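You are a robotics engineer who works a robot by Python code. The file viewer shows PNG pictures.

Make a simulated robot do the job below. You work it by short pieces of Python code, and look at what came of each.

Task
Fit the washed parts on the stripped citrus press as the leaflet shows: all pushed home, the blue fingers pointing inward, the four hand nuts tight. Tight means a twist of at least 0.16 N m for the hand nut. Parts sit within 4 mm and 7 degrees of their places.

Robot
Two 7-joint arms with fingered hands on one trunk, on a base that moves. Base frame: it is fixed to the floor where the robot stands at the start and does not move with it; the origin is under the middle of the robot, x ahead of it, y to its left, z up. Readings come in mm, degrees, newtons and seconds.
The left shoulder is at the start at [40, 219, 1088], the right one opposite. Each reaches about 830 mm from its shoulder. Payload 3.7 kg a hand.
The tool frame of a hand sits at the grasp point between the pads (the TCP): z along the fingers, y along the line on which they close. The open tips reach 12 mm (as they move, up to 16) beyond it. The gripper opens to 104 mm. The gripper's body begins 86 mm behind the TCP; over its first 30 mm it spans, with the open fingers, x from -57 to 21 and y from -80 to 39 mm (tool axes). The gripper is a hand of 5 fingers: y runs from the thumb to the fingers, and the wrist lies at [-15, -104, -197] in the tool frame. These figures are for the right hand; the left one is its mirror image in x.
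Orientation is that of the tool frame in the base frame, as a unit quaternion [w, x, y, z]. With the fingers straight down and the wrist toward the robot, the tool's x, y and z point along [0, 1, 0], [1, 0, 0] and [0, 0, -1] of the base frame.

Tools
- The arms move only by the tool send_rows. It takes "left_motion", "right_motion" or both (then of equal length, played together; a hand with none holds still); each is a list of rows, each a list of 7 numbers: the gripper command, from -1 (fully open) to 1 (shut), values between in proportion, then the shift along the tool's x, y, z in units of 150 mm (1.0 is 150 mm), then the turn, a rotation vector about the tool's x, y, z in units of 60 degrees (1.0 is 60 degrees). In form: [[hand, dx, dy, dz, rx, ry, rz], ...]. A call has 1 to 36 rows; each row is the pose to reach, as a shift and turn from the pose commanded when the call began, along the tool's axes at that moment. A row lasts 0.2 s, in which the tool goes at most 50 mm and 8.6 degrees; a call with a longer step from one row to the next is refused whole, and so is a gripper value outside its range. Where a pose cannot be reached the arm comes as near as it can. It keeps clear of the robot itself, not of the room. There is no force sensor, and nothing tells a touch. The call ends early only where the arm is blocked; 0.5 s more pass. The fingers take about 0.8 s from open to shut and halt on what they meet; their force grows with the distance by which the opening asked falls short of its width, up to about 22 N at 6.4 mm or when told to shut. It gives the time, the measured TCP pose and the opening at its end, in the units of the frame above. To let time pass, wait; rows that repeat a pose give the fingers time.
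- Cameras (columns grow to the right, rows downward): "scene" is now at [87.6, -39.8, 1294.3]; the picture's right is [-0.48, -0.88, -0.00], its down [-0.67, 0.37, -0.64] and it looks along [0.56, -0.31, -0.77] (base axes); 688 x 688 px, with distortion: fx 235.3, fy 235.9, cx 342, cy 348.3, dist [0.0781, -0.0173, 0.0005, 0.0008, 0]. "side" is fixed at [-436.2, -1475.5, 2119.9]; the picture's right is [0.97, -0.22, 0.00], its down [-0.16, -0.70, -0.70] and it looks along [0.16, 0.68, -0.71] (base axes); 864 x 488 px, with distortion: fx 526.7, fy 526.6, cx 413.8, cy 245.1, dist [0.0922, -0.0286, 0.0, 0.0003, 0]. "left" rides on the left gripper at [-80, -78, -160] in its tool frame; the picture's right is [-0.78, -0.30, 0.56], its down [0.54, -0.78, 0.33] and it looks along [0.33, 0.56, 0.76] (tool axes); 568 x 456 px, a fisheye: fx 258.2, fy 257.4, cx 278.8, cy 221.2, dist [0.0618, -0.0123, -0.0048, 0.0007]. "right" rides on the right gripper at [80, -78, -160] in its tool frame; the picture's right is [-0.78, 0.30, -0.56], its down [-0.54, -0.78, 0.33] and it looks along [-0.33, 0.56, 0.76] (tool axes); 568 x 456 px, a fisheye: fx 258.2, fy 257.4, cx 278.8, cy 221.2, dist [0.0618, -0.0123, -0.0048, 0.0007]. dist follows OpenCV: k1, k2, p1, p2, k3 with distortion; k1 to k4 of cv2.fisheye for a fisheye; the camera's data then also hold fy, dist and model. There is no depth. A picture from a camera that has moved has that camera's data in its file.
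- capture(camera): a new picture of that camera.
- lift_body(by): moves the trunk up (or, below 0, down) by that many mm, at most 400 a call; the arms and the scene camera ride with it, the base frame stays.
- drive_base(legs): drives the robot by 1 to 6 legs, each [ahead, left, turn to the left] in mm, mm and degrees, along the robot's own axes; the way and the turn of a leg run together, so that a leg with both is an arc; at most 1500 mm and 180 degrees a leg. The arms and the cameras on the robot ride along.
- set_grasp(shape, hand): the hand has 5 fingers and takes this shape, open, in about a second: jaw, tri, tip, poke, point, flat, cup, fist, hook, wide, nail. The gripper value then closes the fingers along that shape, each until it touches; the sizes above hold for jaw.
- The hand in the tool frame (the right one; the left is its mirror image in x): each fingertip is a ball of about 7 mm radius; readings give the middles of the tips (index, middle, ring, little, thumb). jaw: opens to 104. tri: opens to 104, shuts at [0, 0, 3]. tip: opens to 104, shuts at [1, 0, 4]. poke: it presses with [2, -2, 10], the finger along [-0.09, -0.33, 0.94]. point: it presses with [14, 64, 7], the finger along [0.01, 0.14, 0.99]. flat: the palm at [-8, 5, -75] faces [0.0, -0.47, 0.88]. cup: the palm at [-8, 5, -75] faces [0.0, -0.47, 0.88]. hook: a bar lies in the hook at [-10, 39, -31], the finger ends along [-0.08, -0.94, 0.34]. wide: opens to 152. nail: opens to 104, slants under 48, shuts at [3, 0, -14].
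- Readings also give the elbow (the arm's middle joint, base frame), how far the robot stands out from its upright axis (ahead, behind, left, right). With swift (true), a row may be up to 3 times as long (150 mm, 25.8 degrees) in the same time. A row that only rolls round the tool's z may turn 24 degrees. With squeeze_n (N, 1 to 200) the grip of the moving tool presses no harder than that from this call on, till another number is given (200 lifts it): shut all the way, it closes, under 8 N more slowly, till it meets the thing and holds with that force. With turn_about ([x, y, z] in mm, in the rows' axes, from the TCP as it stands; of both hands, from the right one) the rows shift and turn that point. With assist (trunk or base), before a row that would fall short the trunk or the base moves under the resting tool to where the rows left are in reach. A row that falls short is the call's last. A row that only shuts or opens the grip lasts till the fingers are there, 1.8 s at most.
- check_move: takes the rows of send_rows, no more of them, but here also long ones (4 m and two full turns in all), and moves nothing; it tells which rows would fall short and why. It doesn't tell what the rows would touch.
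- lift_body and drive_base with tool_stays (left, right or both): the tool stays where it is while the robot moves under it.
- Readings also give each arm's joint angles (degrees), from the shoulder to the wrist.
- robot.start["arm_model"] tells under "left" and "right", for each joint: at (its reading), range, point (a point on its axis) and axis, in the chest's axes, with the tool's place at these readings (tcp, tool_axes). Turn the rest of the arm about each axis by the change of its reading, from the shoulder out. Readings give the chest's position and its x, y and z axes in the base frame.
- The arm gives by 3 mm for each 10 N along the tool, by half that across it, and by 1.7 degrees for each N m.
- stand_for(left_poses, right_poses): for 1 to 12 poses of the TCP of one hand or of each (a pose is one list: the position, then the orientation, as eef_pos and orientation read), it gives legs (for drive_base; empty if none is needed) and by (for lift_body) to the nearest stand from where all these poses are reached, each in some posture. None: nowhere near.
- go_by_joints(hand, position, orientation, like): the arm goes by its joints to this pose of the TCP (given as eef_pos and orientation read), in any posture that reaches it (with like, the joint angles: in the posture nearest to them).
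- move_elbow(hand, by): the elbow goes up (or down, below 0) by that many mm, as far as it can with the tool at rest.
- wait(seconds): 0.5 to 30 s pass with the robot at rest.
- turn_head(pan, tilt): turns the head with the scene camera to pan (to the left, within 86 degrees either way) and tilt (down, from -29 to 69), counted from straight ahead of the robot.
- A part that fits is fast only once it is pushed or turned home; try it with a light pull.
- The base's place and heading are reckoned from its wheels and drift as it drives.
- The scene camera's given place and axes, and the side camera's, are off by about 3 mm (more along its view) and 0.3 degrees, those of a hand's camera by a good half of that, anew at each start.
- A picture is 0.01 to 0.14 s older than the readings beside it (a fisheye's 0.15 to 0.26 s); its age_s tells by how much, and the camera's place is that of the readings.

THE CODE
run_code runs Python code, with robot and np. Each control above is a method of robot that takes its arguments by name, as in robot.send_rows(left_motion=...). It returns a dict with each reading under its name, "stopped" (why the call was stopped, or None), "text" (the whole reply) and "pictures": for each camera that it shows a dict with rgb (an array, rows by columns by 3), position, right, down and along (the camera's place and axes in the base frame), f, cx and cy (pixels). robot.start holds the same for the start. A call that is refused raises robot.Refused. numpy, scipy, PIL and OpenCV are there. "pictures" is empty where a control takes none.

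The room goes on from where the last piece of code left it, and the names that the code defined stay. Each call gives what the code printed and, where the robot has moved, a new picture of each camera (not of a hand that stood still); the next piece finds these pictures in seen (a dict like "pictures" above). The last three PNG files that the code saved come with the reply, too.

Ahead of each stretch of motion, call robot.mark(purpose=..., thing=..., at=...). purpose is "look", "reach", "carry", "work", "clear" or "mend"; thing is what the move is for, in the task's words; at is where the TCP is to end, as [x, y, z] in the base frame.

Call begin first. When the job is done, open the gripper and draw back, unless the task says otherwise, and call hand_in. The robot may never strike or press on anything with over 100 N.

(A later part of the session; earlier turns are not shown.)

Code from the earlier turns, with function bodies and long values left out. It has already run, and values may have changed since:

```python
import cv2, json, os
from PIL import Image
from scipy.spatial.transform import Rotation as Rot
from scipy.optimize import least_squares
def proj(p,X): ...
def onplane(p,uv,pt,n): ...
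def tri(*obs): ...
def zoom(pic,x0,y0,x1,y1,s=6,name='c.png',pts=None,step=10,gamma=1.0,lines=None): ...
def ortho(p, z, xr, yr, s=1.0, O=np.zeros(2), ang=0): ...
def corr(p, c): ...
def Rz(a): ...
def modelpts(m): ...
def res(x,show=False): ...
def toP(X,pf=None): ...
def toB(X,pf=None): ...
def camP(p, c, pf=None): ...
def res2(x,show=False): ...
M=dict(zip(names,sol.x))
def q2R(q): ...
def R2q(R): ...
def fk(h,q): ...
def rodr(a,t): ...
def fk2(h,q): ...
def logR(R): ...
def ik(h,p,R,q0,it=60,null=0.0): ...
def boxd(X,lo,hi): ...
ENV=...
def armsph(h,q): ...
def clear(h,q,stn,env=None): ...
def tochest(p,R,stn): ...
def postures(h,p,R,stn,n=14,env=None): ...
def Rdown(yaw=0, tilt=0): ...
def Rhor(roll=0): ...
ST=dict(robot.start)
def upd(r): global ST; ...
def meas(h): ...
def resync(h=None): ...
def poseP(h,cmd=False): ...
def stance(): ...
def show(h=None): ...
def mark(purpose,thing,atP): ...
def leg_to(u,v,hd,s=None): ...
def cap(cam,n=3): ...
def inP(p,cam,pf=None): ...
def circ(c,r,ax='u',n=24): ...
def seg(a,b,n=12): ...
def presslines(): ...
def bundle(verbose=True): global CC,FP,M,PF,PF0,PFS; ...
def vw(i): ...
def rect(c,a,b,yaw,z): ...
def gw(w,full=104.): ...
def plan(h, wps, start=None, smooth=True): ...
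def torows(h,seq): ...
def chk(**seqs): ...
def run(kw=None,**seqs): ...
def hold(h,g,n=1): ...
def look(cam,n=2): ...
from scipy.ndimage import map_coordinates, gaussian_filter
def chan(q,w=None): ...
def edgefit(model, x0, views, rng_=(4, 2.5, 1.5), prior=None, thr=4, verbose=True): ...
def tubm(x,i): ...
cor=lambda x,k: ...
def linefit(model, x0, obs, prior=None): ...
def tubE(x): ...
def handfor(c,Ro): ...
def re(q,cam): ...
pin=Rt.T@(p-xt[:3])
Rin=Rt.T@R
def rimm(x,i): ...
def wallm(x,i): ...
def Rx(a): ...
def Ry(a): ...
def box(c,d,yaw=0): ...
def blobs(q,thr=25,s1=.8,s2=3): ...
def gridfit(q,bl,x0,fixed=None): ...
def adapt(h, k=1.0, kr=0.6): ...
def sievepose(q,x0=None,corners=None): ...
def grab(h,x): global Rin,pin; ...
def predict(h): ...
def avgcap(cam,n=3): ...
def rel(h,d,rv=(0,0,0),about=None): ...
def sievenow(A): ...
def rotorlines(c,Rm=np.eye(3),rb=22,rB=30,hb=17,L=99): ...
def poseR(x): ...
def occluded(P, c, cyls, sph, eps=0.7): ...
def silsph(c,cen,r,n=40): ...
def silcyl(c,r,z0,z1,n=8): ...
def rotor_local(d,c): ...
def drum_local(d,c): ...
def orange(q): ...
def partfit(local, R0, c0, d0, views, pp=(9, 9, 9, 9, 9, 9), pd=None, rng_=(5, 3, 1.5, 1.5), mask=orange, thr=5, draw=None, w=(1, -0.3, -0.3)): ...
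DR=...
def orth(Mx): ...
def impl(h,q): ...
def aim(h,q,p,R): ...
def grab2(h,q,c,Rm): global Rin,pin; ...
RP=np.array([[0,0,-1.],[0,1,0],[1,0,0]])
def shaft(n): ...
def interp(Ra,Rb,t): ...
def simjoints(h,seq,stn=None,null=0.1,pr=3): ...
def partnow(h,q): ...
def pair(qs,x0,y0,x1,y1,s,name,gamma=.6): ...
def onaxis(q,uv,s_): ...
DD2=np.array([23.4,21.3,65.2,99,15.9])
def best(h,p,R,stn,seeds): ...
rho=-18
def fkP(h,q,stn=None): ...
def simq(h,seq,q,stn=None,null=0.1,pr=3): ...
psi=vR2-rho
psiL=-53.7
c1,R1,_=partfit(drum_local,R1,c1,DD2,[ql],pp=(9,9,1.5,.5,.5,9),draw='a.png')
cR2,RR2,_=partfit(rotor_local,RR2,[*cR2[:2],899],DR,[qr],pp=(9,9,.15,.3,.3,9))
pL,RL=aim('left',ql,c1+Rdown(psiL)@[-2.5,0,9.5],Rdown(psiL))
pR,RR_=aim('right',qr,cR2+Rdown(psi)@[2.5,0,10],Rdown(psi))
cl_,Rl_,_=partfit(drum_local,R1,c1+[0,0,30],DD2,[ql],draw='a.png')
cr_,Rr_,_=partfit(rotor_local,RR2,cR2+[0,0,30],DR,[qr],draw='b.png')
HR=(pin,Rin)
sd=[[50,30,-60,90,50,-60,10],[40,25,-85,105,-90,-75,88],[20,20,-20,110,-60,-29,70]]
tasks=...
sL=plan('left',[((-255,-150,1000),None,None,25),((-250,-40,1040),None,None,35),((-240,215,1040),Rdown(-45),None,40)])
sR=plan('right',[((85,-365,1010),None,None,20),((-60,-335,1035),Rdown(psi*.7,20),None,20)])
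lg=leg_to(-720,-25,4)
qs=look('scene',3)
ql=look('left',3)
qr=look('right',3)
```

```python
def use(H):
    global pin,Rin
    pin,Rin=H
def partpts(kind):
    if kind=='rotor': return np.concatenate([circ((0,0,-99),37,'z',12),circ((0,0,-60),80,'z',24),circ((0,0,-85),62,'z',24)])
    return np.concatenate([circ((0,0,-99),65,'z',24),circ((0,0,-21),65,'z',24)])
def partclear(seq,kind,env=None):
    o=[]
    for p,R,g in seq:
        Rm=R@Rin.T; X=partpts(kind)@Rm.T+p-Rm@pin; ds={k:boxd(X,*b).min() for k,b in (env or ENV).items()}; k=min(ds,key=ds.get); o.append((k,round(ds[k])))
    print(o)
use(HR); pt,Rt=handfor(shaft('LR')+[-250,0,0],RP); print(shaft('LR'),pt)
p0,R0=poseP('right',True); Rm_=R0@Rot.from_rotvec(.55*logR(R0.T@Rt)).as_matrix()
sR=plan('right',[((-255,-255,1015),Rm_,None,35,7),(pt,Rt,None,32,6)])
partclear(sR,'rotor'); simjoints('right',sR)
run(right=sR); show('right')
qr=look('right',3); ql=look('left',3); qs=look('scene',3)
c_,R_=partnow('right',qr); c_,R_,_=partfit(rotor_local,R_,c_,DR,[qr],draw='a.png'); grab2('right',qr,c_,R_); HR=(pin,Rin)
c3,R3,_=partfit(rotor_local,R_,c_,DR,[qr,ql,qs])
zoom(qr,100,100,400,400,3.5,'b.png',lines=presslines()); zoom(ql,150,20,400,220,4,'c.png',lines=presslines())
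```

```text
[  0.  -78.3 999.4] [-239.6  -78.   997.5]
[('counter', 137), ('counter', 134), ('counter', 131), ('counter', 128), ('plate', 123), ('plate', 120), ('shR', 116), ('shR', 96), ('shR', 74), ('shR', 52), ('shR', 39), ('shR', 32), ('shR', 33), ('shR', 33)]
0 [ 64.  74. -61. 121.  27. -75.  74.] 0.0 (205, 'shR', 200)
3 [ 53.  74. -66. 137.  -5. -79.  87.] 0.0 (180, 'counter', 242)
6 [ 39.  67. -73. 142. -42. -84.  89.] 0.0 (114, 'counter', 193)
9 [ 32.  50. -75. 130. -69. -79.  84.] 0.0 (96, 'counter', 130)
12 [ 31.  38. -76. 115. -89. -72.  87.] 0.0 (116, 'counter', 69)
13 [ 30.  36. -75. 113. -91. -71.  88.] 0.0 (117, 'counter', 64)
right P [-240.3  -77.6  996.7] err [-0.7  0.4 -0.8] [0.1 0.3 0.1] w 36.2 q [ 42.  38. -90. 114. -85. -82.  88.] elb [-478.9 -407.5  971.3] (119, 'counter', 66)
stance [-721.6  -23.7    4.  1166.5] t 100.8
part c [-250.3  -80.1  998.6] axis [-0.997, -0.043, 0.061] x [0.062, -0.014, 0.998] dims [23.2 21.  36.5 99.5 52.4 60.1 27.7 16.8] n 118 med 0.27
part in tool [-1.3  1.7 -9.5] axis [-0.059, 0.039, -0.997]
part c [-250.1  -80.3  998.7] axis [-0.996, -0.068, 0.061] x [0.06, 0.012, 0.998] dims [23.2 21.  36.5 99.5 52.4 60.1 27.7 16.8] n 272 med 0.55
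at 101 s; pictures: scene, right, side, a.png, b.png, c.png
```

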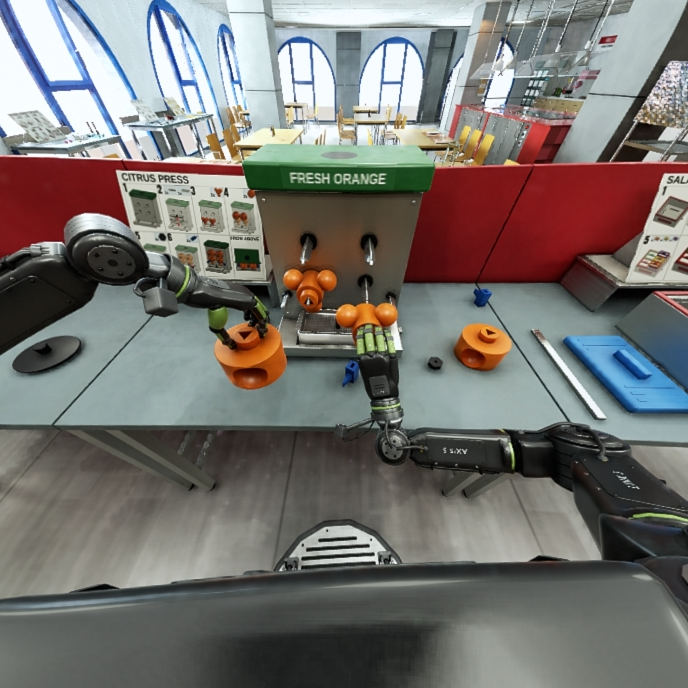

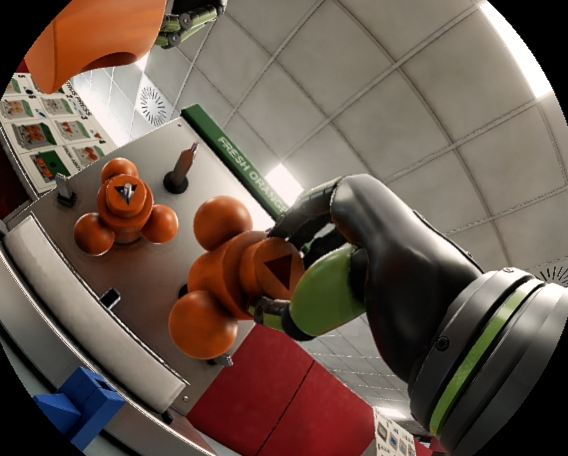

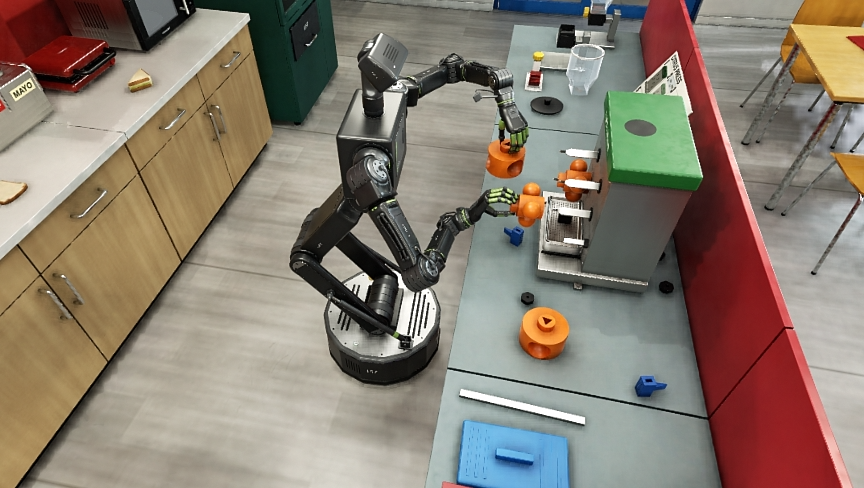

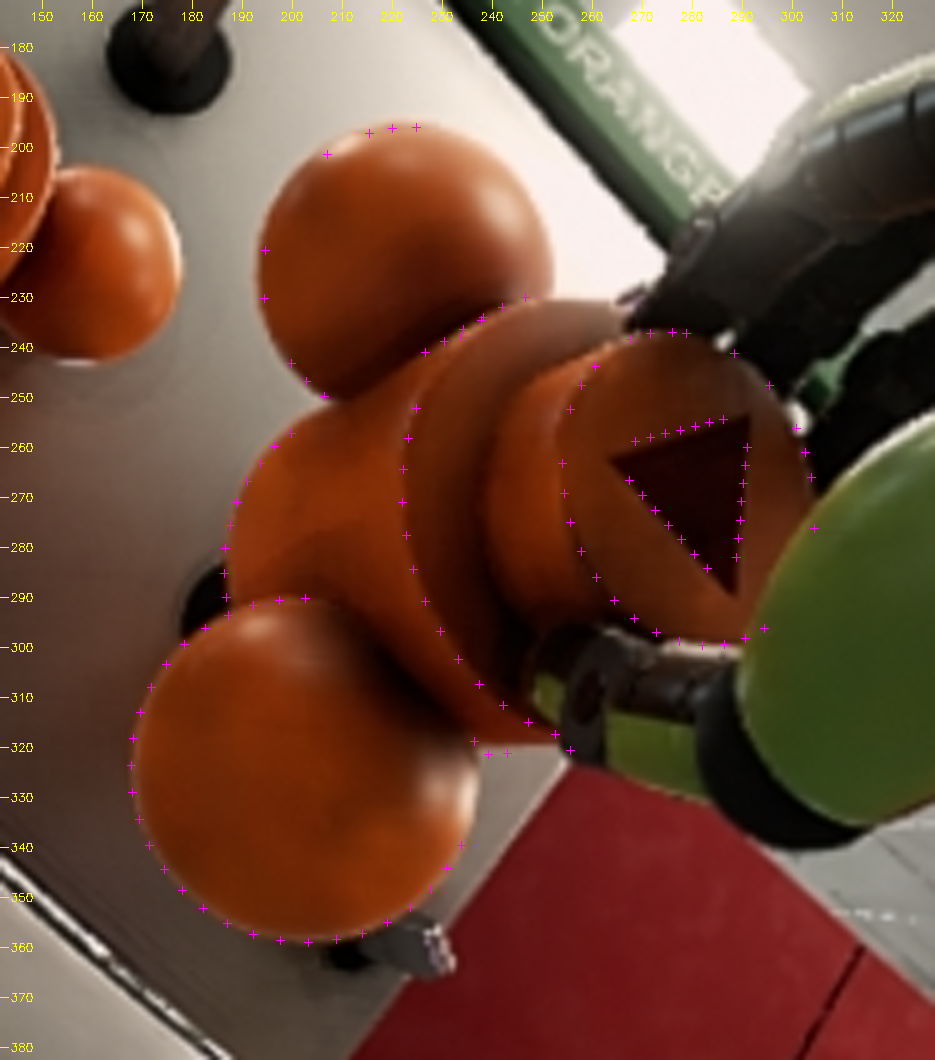

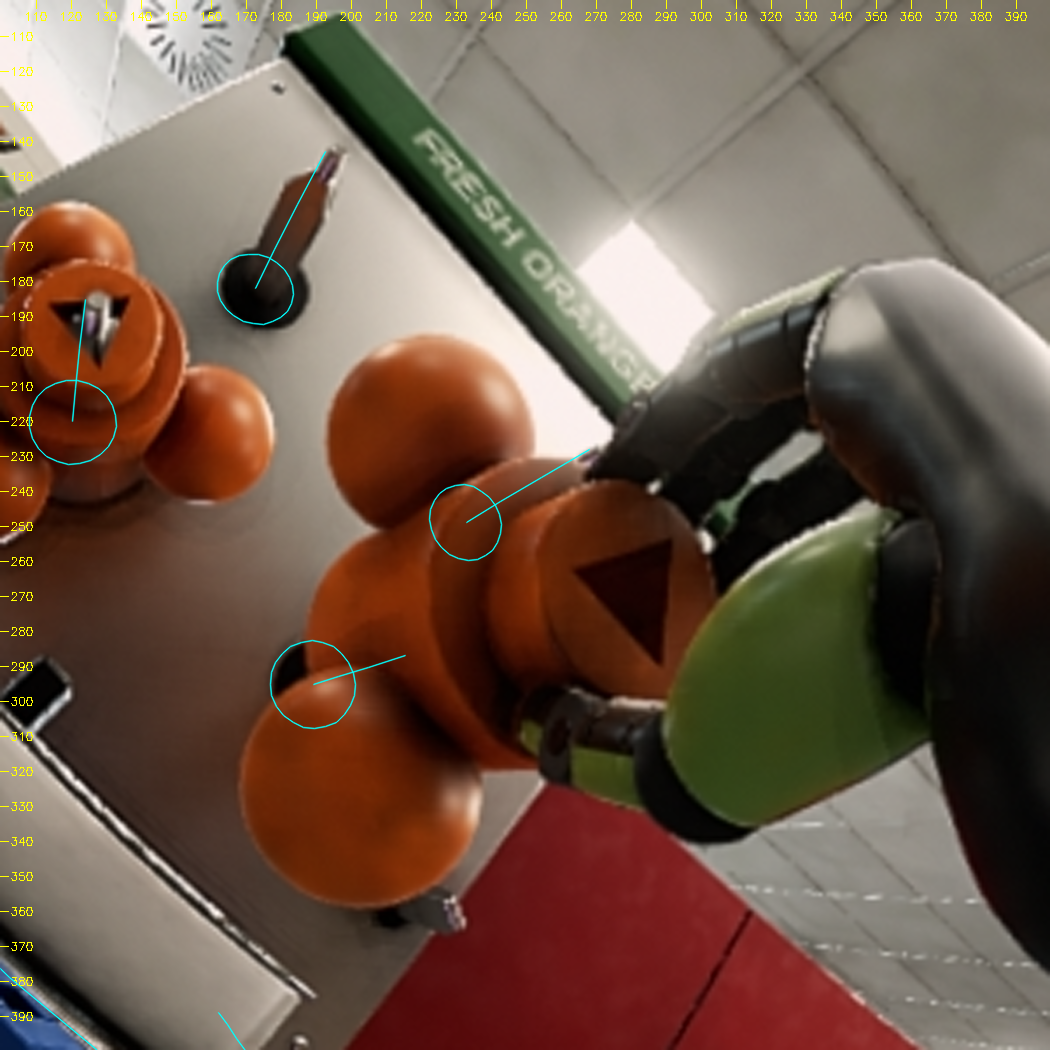

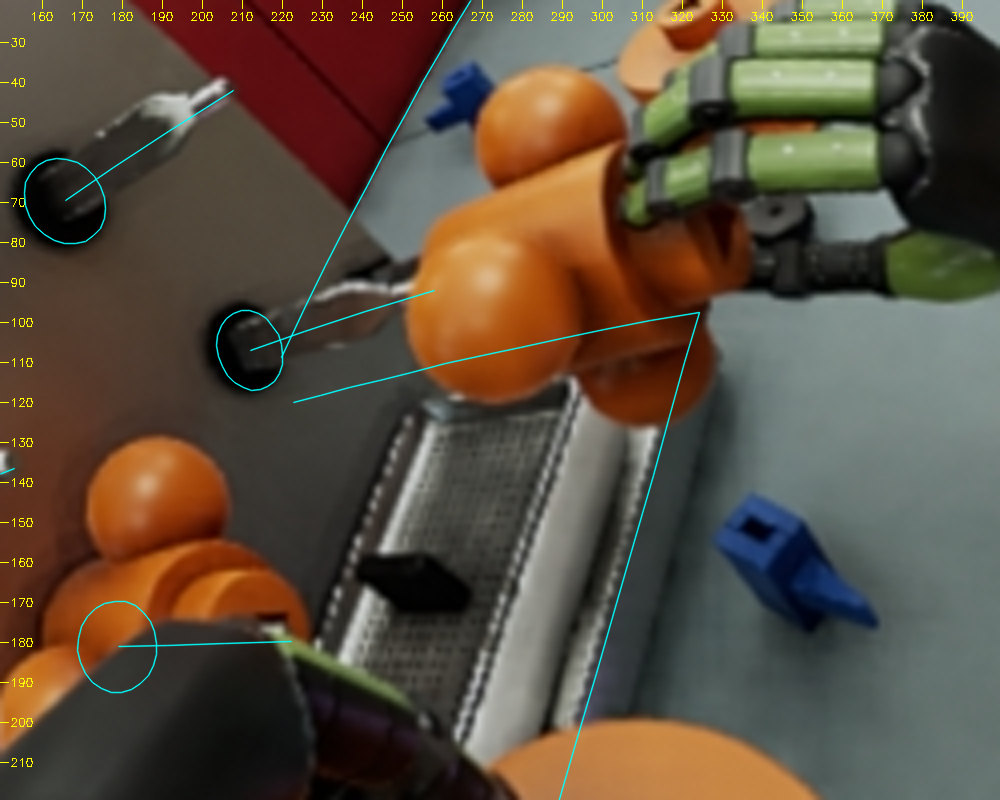

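```python
print(M)
zoom(qr,150,130,210,200,14,'a.png',gamma=.6,step=5); zoom(ql,140,25,220,95,12,'b.png',gamma=.6,step=5); zoom(qr,45,150,185,265,8,'c.png',gamma=.7)
```

```text
{'x0': np.float64(401.30386177322754), 'y0': np.float64(-326.3897813074341), 'hd': np.float64(-24.840773741474695), 'a': np.float64(78.34564192828812), 'zU': np.float64(1111.9034286656163), 'zL': np.float64(999.4218996576168), 'ut': np.float64(-118.17590445083322), 'ub': np.float64(-131.55061906571652), 'wb': np.float64(198.92293758512238), 'zb': np.float64(846.7611134437201), 'ubb': np.float64(200.79719626879296), 'sv': np.float64(172.8954885393495), 'sz': np.float64(1200.348678601765), 'tu': np.float64(0.28863151621991473), 'tv': np.float64(213.01701133851887), 'tz': np.float64(811.1247666009447), 'pu': np.float64(-68.71043030625431), 'pv': np.float64(161.91083845490408), 'pz': np.float64(952.0933797217369)}
at 101 s; pictures: a.png, b.png, c.png
```

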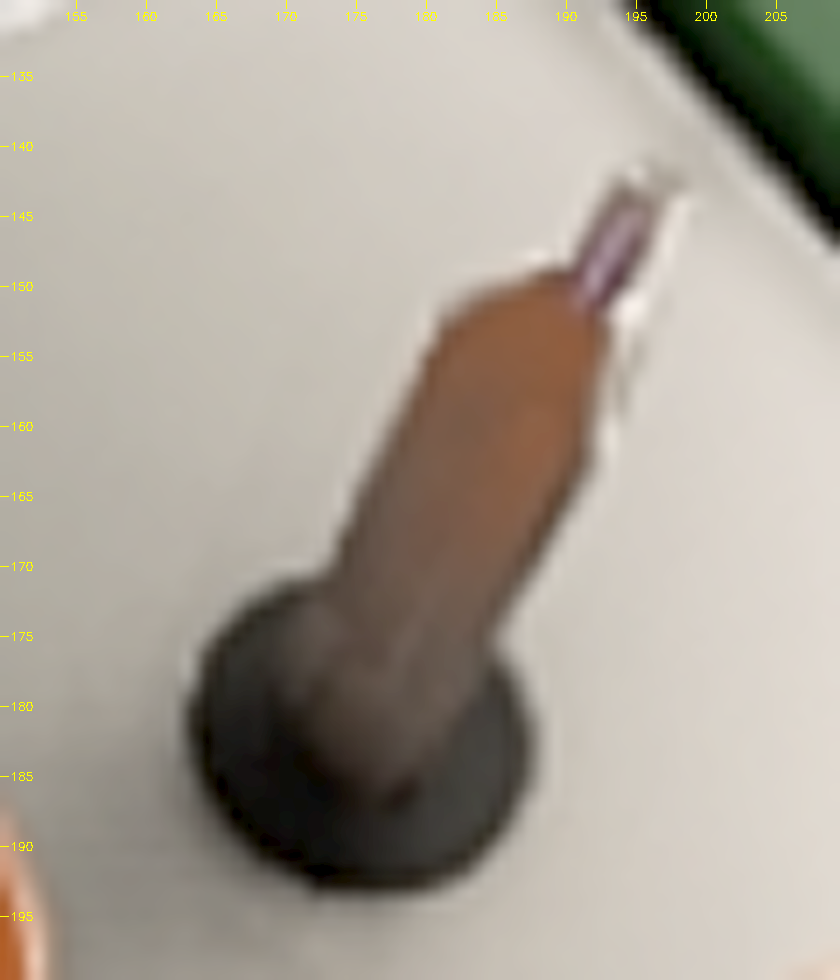

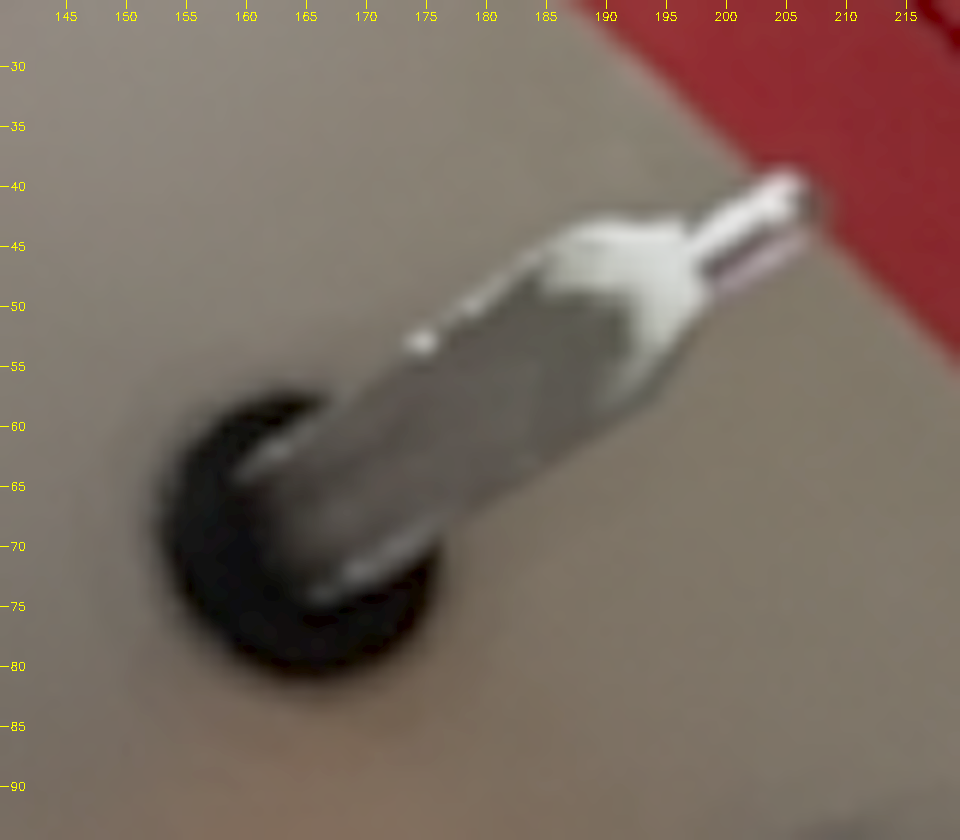

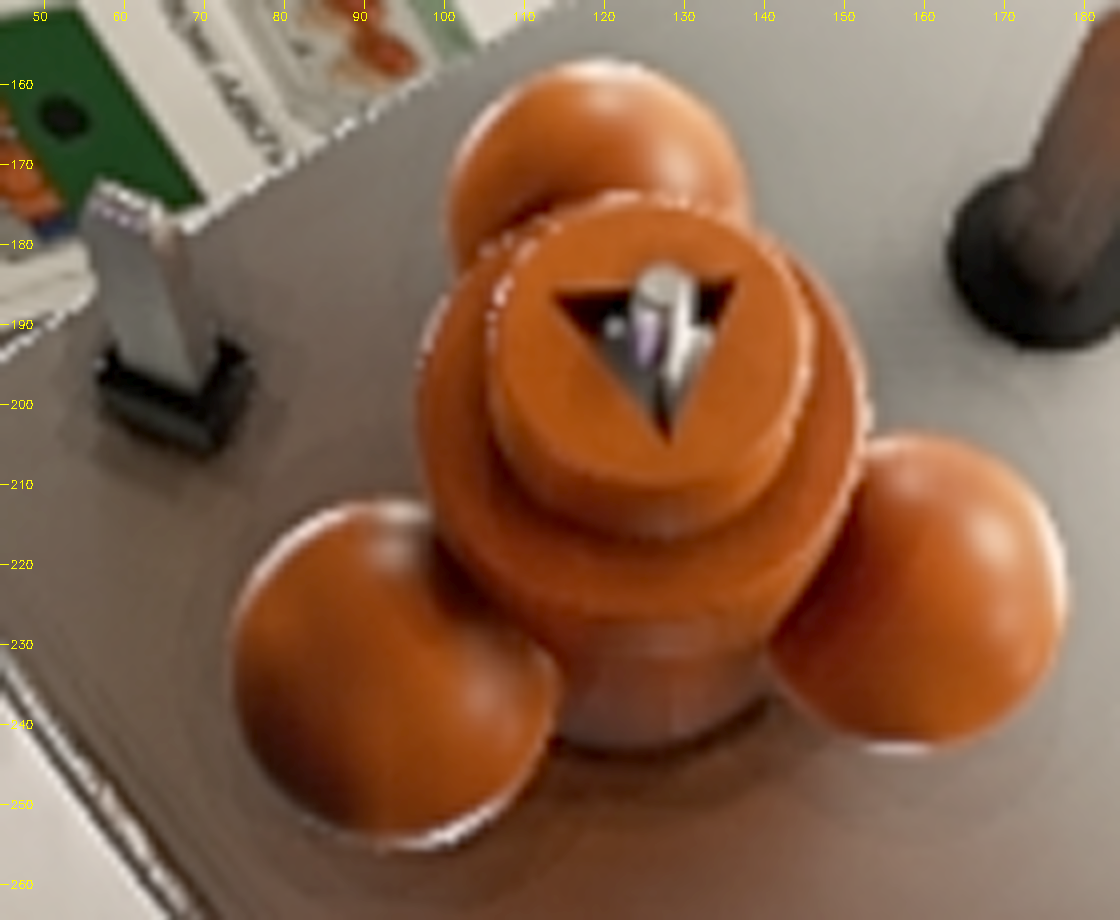

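```python
def F3(n):
    if n[:2] in('UL','UR','LL','LR'): return shaft(n[:2])+[0 if n[2]=='r' else M['ut'],0,0]
    s=1 if 'L' in n else -1
    if n.startswith('sc'): return np.array([2.,s*M['sv'],M['sz']])
    if n.startswith('peg'): return np.array([M['pu'],s*M['pv'],M['pz']])
    if n.startswith('base'): return np.array([M['ub'],s*M['wb'],M['zb']])
def moved(q,x):
    o=dict(q); Q=Rot.from_rotvec(np.radians(x[3:6])).as_matrix(); o['position']=q['position']+x[:3]
    for k in('right','down','along'): o[k]=Q@q[k]
    return o
def reg(q,obs,st=3.,sr=.3,sp=.5):
    X=np.array([F3(k) if isinstance(k,str) else k for k in obs]); U=np.array(list(obs.values()),float)
    f=lambda x:np.concatenate([((proj(moved(q,x),X)-U)/sp).ravel(),x[:3]/st,x[3:]/sr])
    x=least_squares(f,np.zeros(6),loss='soft_l1').x; o=moved(q,x); o['x']=x
    print('reg',x[:3],np.round(x[3:],2).tolist(),'res',np.round(proj(o,X)-U,1).tolist()); return o
def collar(q,n,rg=4):
    # centre of a black collar's outline, by rays from the predicted centre
    X=circ(shaft(n),21.7,'u',48)[:-1]; im=gaussian_filter(chan(q),.5); uv0=proj(q,X); c0=proj(q,shaft(n))[0]; d=np.zeros(3)
    tip=proj(q,F3(n+'t'))[0]-c0; nn=uv0-c0; nn/=np.linalg.norm(nn,axis=1)[:,None]; use_=(nn@tip/np.linalg.norm(tip)<.6)&True
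    for r_ in(rg,2,1.5):
        uv=uv0+d[:2]+nn*d[2]; ss=np.arange(-r_,r_+.01,.25); P=uv[:,None]+nn[:,None]*ss[None,:,None]; v=map_coordinates(im,[P[...,1],P[...,0]],order=3); g=v[:,4:]-v[:,:-4]; k=g.argmax(1); ok=use_&(g.max(1)>8)
        s=ss[k+2]; A=np.c_[nn,np.ones(len(nn))][ok]; d=d+least_squares(lambda x:np.r_[(A@x-s[ok])/.3,(x[2]+d[2])/.3],np.zeros(3),loss='cauchy').x
    print(n,'collar',c0+d[:2],'dr',round(d[2],2),'n',ok.sum()); return tuple(c0+d[:2])
def fixpose(h,c,Rm,cg,Rg):
    pc,Rc=poseP(h,True); Q=Rg@Rm.T; return np.array(cg)+Q@(pc-c),Q@Rc
def gal(q,names,name='a.png',w=14,s=10,gamma=.7):
    T=[]
    for n in names:
        uv=proj(q,F3(n) if isinstance(n,str) else n)[0]; x0,y0=int(uv[0])-w,int(uv[1])-w
        if not(0<=x0<q['rgb'].shape[1]-2*w and 0<=y0<q['rgb'].shape[0]-2*w): continue
        zoom(q,x0,y0,x0+2*w,y0+2*w,s,'t.png',pts=[F3(n) if isinstance(n,str) else n],step=5,gamma=gamma); t=np.array(Image.open('t.png')); cv2.putText(t,str(n),(t.shape[1]-70,t.shape[0]-8),0,.5,(0,255,255),1); T.append(t)
    while len(T)%4: T.append(T[0]*0)
    Image.fromarray(np.concatenate([np.concatenate(T[i:i+4],1) for i in range(0,len(T),4)],0)).save(name)
qr2=reg(qr,{'ULr':collar(qr,'UL'),'ULt':(196,143),'LLt':(127.5,185.3),'pegLt':(61.5,175.3),'pegRt':(230,361.5),'scL':(179,125)})
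ql2=reg(ql,{'URr':collar(ql,'UR'),'URt':(206,41.5),'LRr':collar(ql,'LR'),'ULr':collar(ql,'UL')})
qs2=reg(qs,{'URr':collar(qs,'UR'),'LRr':collar(qs,'LR'),'ULr':collar(qs,'UL')})
for V in([qr2],[ql2],[qs2],[qr2,ql2,qs2]): c3,R3,_=partfit(rotor_local,R_,c_,DR,V); print('   mouth',c3-99.5*R3[:,2])
partfit(rotor_local,RP,shaft('LL')+[-102,0,0],DR,[qr2])
gal(qr2,['ULr','ULt','LLt','pegLt','pegRt','scL','LRr'],'a.png'); gal(ql2,['ULr','ULt','URr','URt','LRr','scL','baseFR','scR'],'b.png')
```

```text
UL collar [175.3 182. ] dr 0.42 n 35
reg [ 4.1  2.9 -1.5] [-0.1, 0.05, 0.2] res [[0.3, 0.3], [0.3, -0.1], [-0.1, 0.1], [-1.4, 0.1], [-0.2, -0.8], [0.1, 0.0]]
UR collar [164.5  69.5] dr 0.25 n 35
LR collar [210.6 106.5] dr 0.34 n 36
UL collar [120.8 148.6] dr 0.32 n 34
reg [-2.7  1.7 -0.5] [0.14, 0.04, -0.11] res [[0.2, -0.1], [0.1, 0.2], [0.2, -0.2], [-0.5, 0.2]]
UR collar [368.4 242.5] dr 0.14 n 33
LR collar [364.9 281.2] dr 0.31 n 35
UL collar [308.2 241.5] dr 0.13 n 34
reg [ 0.2 -0.   0.6] [0.02, -0.05, -0.02] res [[-0.1, -0.1], [0.0, 0.2], [0.1, -0.1]]
part c [-245.9  -76.5  997.1] axis [-0.997, -0.047, 0.062] x [0.063, -0.012, 0.998] dims [23.2 21.  36.5 99.5 52.4 60.1 27.7 16.8] n 118 med 0.28
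   mouth [-146.7  -71.8  990.9]
part c [-246.5  -74.5  997.4] axis [-0.997, -0.073, 0.037] x [0.036, 0.01, 0.999] dims [23.2 21.  36.5 99.5 52.4 60.1 27.7 16.8] n 138 med 0.25
   mouth [-147.3  -67.2  993.8]
part c [-249.   -77.6  999.5] axis [-0.995, -0.095, 0.042] x [0.043, -0.008, 0.999] dims [23.2 21.  36.5 99.5 52.4 60.1 27.7 16.8] n 101 med 0.31
   mouth [-150.   -68.1  995.4]
part c [-245.7  -76.6  997. ] axis [-0.996, -0.065, 0.055] x [0.055, 0.016, 0.998] dims [23.2 21.  36.5 99.5 52.4 60.1 27.7 16.8] n 355 med 0.41
   mouth [-146.6  -70.1  991.5]
part c [-104.3   77.8  998.2] axis [-1.0, -0.004, 0.005] x [0.005, 0.004, 1.0] dims [23.2 21.  36.5 99.5 52.4 60.1 27.7 16.8] n 179 med 0.36
at 101 s; pictures: a.png, t.png, b.png
```

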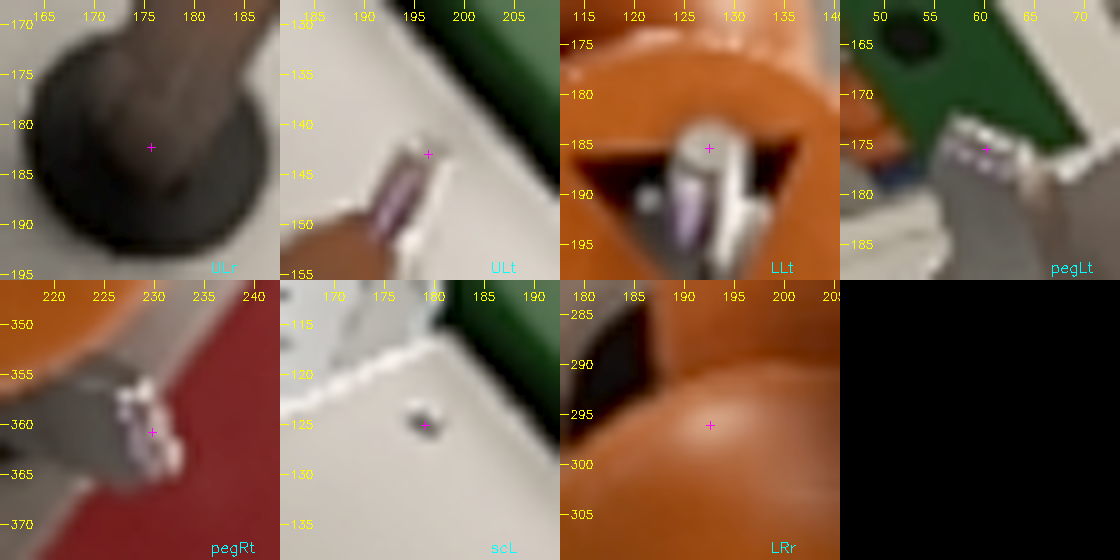

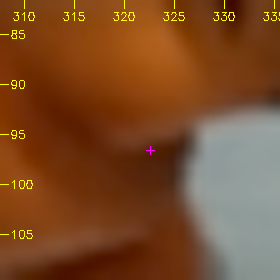

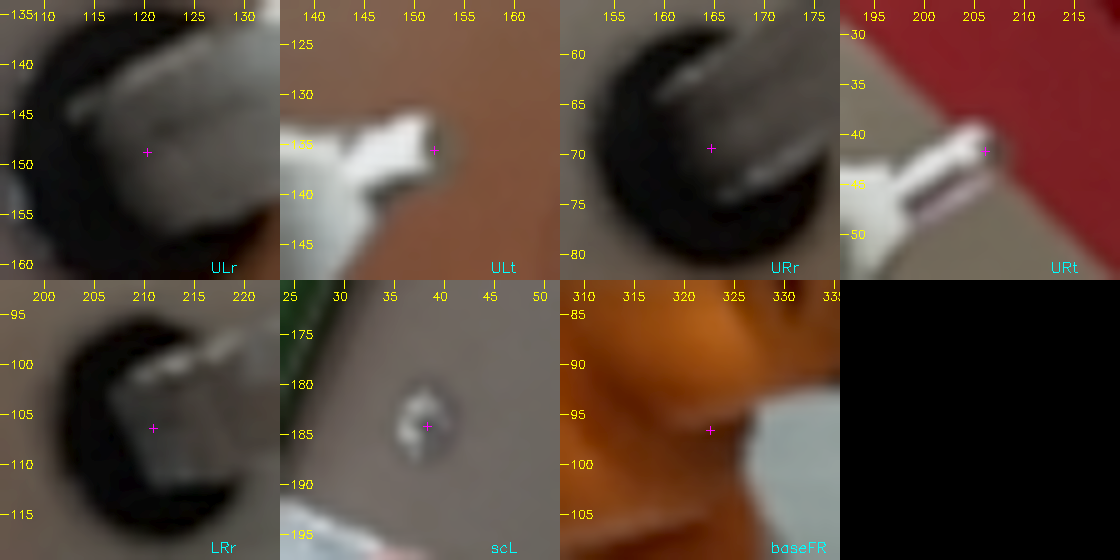

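```python
c3,R3,DRn=partfit(rotor_local,R3,c3,DR,[qr2,ql2,qs2],pd=np.full(8,.7)); print('   mouth',c3-99.5*R3[:,2])
p,R=fixpose('right',c3,R3,shaft('LR')+[-228,0,.3],RP)
mark('work','ball rotor',shaft('LR')+[-93,0,0])
run(right=plan('right',[(p,R,None,8,2.5)])); show('right')
qr=look('right',3); ql=look('left',3); qs=look('scene',3)
def carry(q,qold): # same correction as an earlier registered picture
    return moved(q,qold['x'])
gal(carry(qr,qr2),['ULr','ULt','LLt','pegLt','pegRt','scL','LRr'],'a.png'); gal(carry(ql,ql2),['ULr','ULt','URr','URt','LRr','scL','baseFR','scR'],'b.png')
```

```text
part c [-245.9  -76.6  996.8] axis [-0.997, -0.064, 0.048] x [0.047, 0.017, 0.999] dims [23.5 21.2 36.  99.5 52.3 61.4 28.1 16.5] n 352 med 0.22
   mouth [-146.7  -70.3  992. ]
right P [-222.4  -80.1 1001.7] err [-0.5  0.   0.9] [-0.1  0.   0. ] w 36.2 q [ 43.  34. -89. 108. -86. -84.  88.] elb [-471.9 -390.8  969. ] (139, 'counter', 49)
stance [-721.4  -23.5    4.  1166.5] t 102.0
at 102 s; pictures: scene, right, side, a.png, t.png, b.png
```

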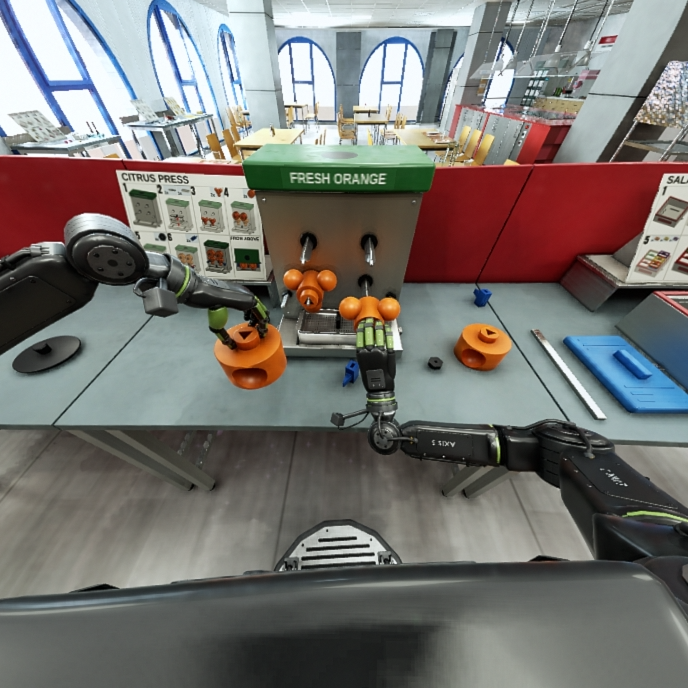

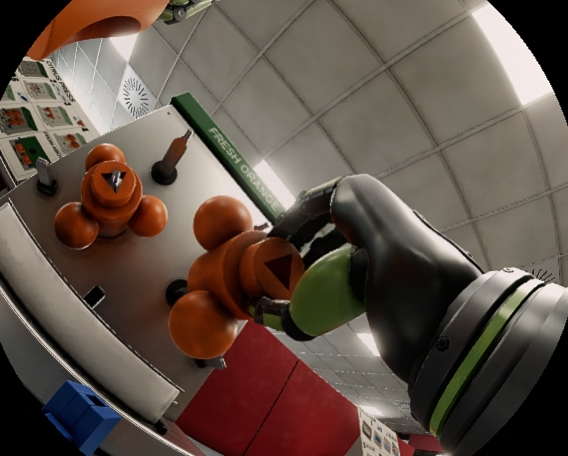

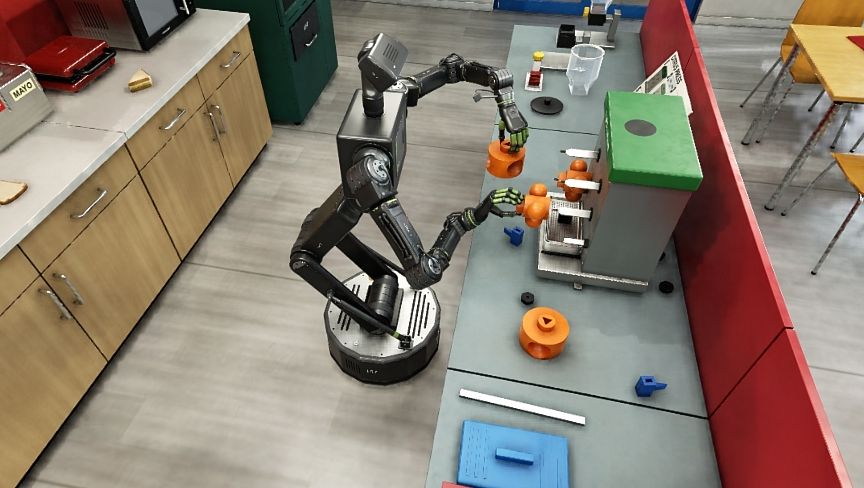

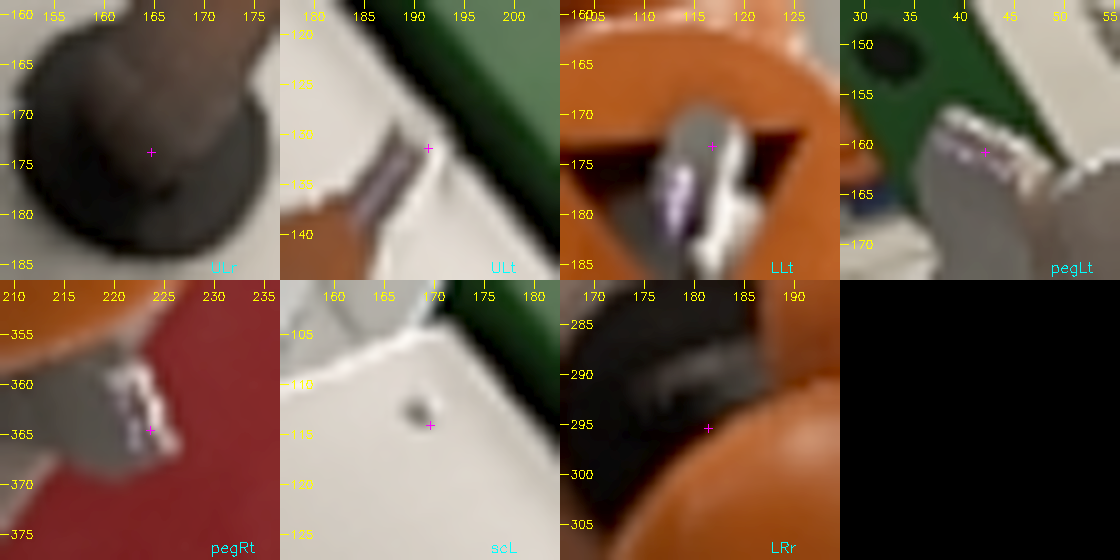

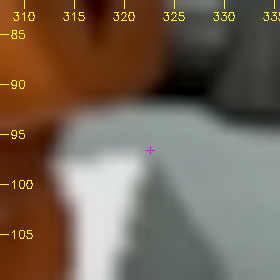

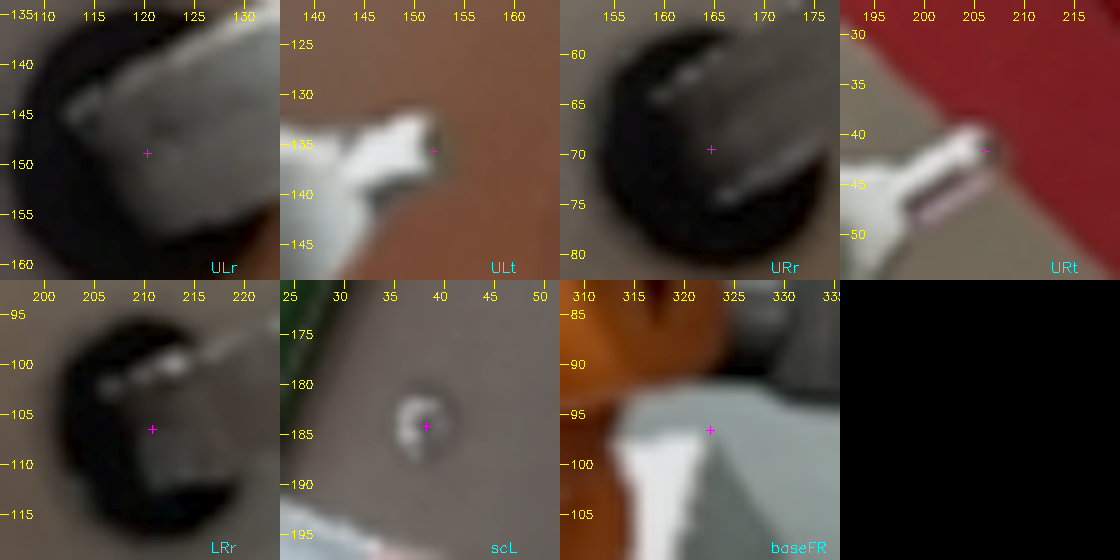

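```python
qr3=reg(qr,{'ULr':collar(carry(qr,qr2),'UL'),'ULt':(190.5,130.7),'LLt':(115.9,172.5),'pegLt':(42.7,160.5),'pegRt':(223.3,363.5),'scL':(168.3,112.7)})
ql3=reg(ql,{'URr':collar(ql,'UR'),'URt':(206,41.5),'LRr':collar(ql,'LR'),'ULr':collar(ql,'UL'),'ULt':(151.7,135.7),'scL':(38,184.5)})
qs3=reg(qs,{'URr':collar(qs,'UR'),'LRr':collar(qs,'LR'),'ULr':collar(qs,'UL')})
for V in([qr3],[ql3],[qs3],[qr3,ql3,qs3]): c3,R3,_=partfit(rotor_local,RP,shaft('LR')+[-228,0,0],DRn,V); print('   mouth',c3-99.5*R3[:,2])
partfit(rotor_local,RP,shaft('LL')+[-102,0,0],DRn,[qr3]);
```

```text
UL collar [163.6 172.5] dr 0.32 n 35
reg [ 3.3  3.  -1.4] [0.18, 0.14, 0.04] res [[0.3, 0.4], [-0.0, -0.2], [0.1, 0.1], [-1.3, -0.1], [-0.2, -0.3], [0.4, 0.4]]
UR collar [164.5  69.6] dr 0.2 n 35
LR collar [210.7 106.4] dr 0.39 n 36
UL collar [120.4 148.8] dr 0.28 n 34
reg [-2.2  1.2 -0.7] [0.16, 0.03, -0.11] res [[0.1, -0.2], [0.0, 0.1], [0.2, -0.0], [-0.3, 0.2], [0.0, 0.1], [-0.0, -0.1]]
UR collar [368.5 242.3] dr 0.09 n 33
LR collar [364.9 281.2] dr 0.3 n 35
UL collar [308.3 241.2] dr 0.16 n 34
reg [0.1 0.  0.4] [-0.01, -0.03, 0.0] res [[-0.1, -0.1], [0.0, 0.1], [0.1, -0.0]]
part c [-229.2  -78.1  999.4] axis [-1.0, -0.001, -0.013] x [-0.013, -0.0, 1.0] dims [23.5 21.2 36.  99.5 52.3 61.4 28.1 16.5] n 118 med 0.24
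   mouth [-129.7  -78.  1000.6]
part c [-226.4  -79.   998.5] axis [-1.0, 0.006, -0.014] x [-0.014, -0.008, 1.0] dims [23.5 21.2 36.  99.5 52.3 61.4 28.1 16.5] n 135 med 0.16
   mouth [-126.9  -79.6  999.9]
part c [-228.4  -78.9  999.9] axis [-1.0, -0.004, -0.013] x [-0.013, -0.011, 1.0] dims [23.5 21.2 36.  99.5 52.3 61.4 28.1 16.5] n 103 med 0.11
   mouth [-128.9  -78.5 1001.3]
part c [-227.9  -78.4 1000.2] axis [-1.0, 0.002, -0.002] x [-0.002, -0.009, 1.0] dims [23.5 21.2 36.  99.5 52.3 61.4 28.1 16.5] n 356 med 0.24
   mouth [-128.4  -78.6 1000.4]
part c [-104.3   78.   998.6] axis [-1.0, -0.011, 0.005] x [0.005, 0.002, 1.0] dims [23.5 21.2 36.  99.5 52.3 61.4 28.1 16.5] n 177 med 0.24
at 102 s; pictures: none, as the robot has not moved
```

```python
p,R=poseP('right',True)
run(right=plan('right',[(p+[30,0,-.6],None,None,7),(p+[70,0,-.6],None,None,11)])); show('right')
ql=look('left',2); qr=look('right',2); qs=look('scene',2)
c3,R3,_=partfit(rotor_local,RP,shaft('LR')+[-158,0,0],DRn,[carry(ql,ql3),carry(qs,qs3)],draw='a.png')
```

```text
right P [-152.4  -81.4 1001. ] err [-0.6 -1.2  0.8] [-0.1  0.1  0.1] w 36.2 q [ 48.  32. -86.  96. -82. -79.  97.] elb [-452.6 -376.7  978.6] (145, 'counter', 39)
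stance [-721.7  -24.     4.  1166.5] t 104.3
part c [-157.   -78.8  998.3] axis [-1.0, -0.005, -0.013] x [-0.013, -0.005, 1.0] dims [23.5 21.2 36.  99.5 52.3 61.4 28.1 16.5] n 238 med 0.15
at 104 s; pictures: scene, right, side, a.png
```

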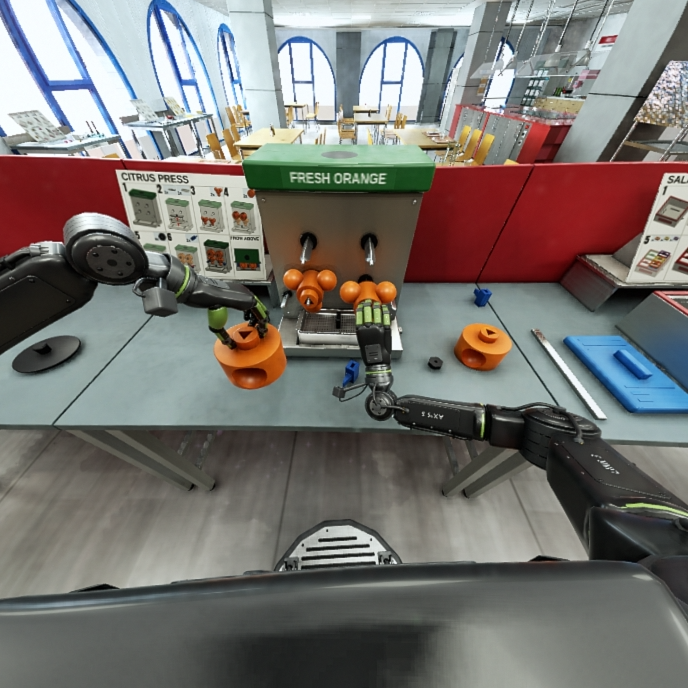

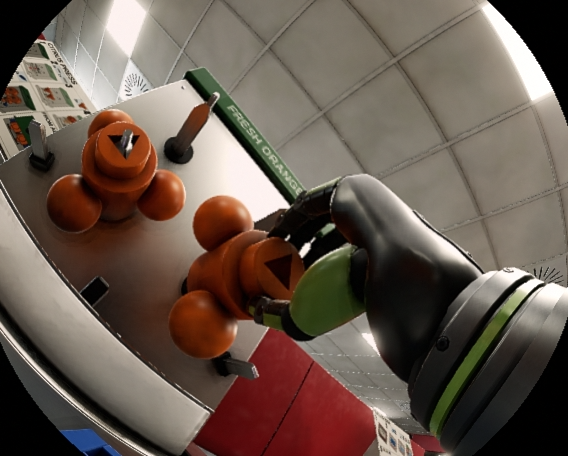

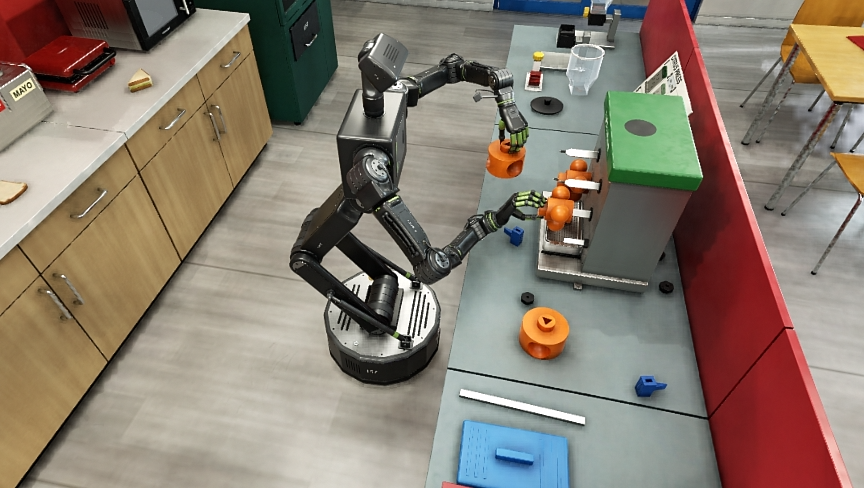

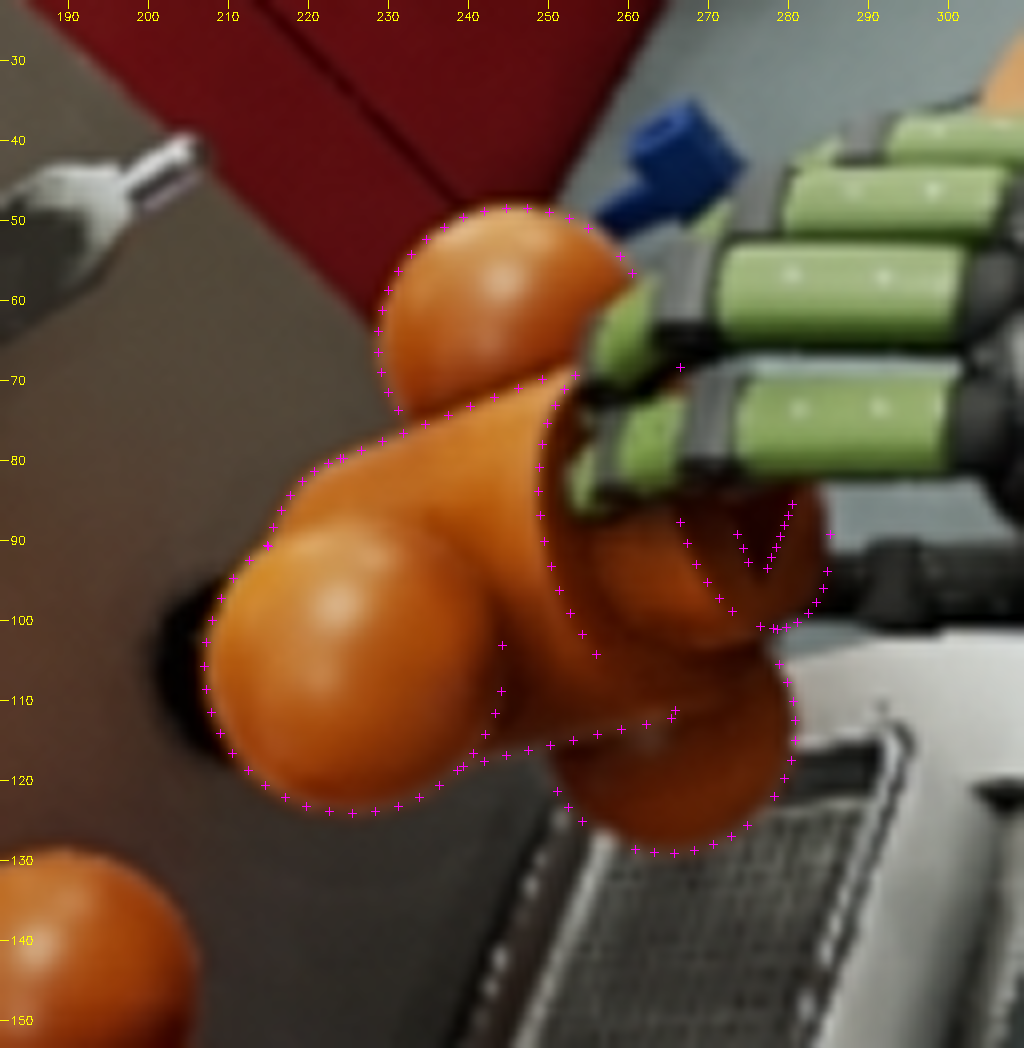

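```python
p,R=poseP('right',True)
run(right=plan('right',[(p+[44,0,0],None,None,15),(p+[60,0,0],None,None,5)])); show('right')
ql=look('left',2); qr=look('right',2); qs=look('scene',2)
c3,R3,_=partfit(rotor_local,RP,shaft('LR')+[-102,0,0],DRn,[carry(ql,ql3),carry(qs,qs3)],draw='a.png')
zoom(qr,200,200,340,340,7,'b.png',gamma=.7)
```

```text
right P [ -95.8  -79.  1000.4] err [-4.   1.2  0.2] [0.  0.1 0.1] w 36.8 q [ 52.  27. -85.  84. -81. -74. 105.] elb [-434.3 -354.3  988.6] (139, 'counter', 38)
stance [-724.4  -24.7    4.  1165.1] t 106.4
part c [-105.1  -78.4  998.5] axis [-1.0, -0.003, 0.003] x [0.003, -0.002, 1.0] dims [23.5 21.2 36.  99.5 52.3 61.4 28.1 16.5] n 241 med 0.31
at 106 s; pictures: scene, right, side, a.png, b.png
```

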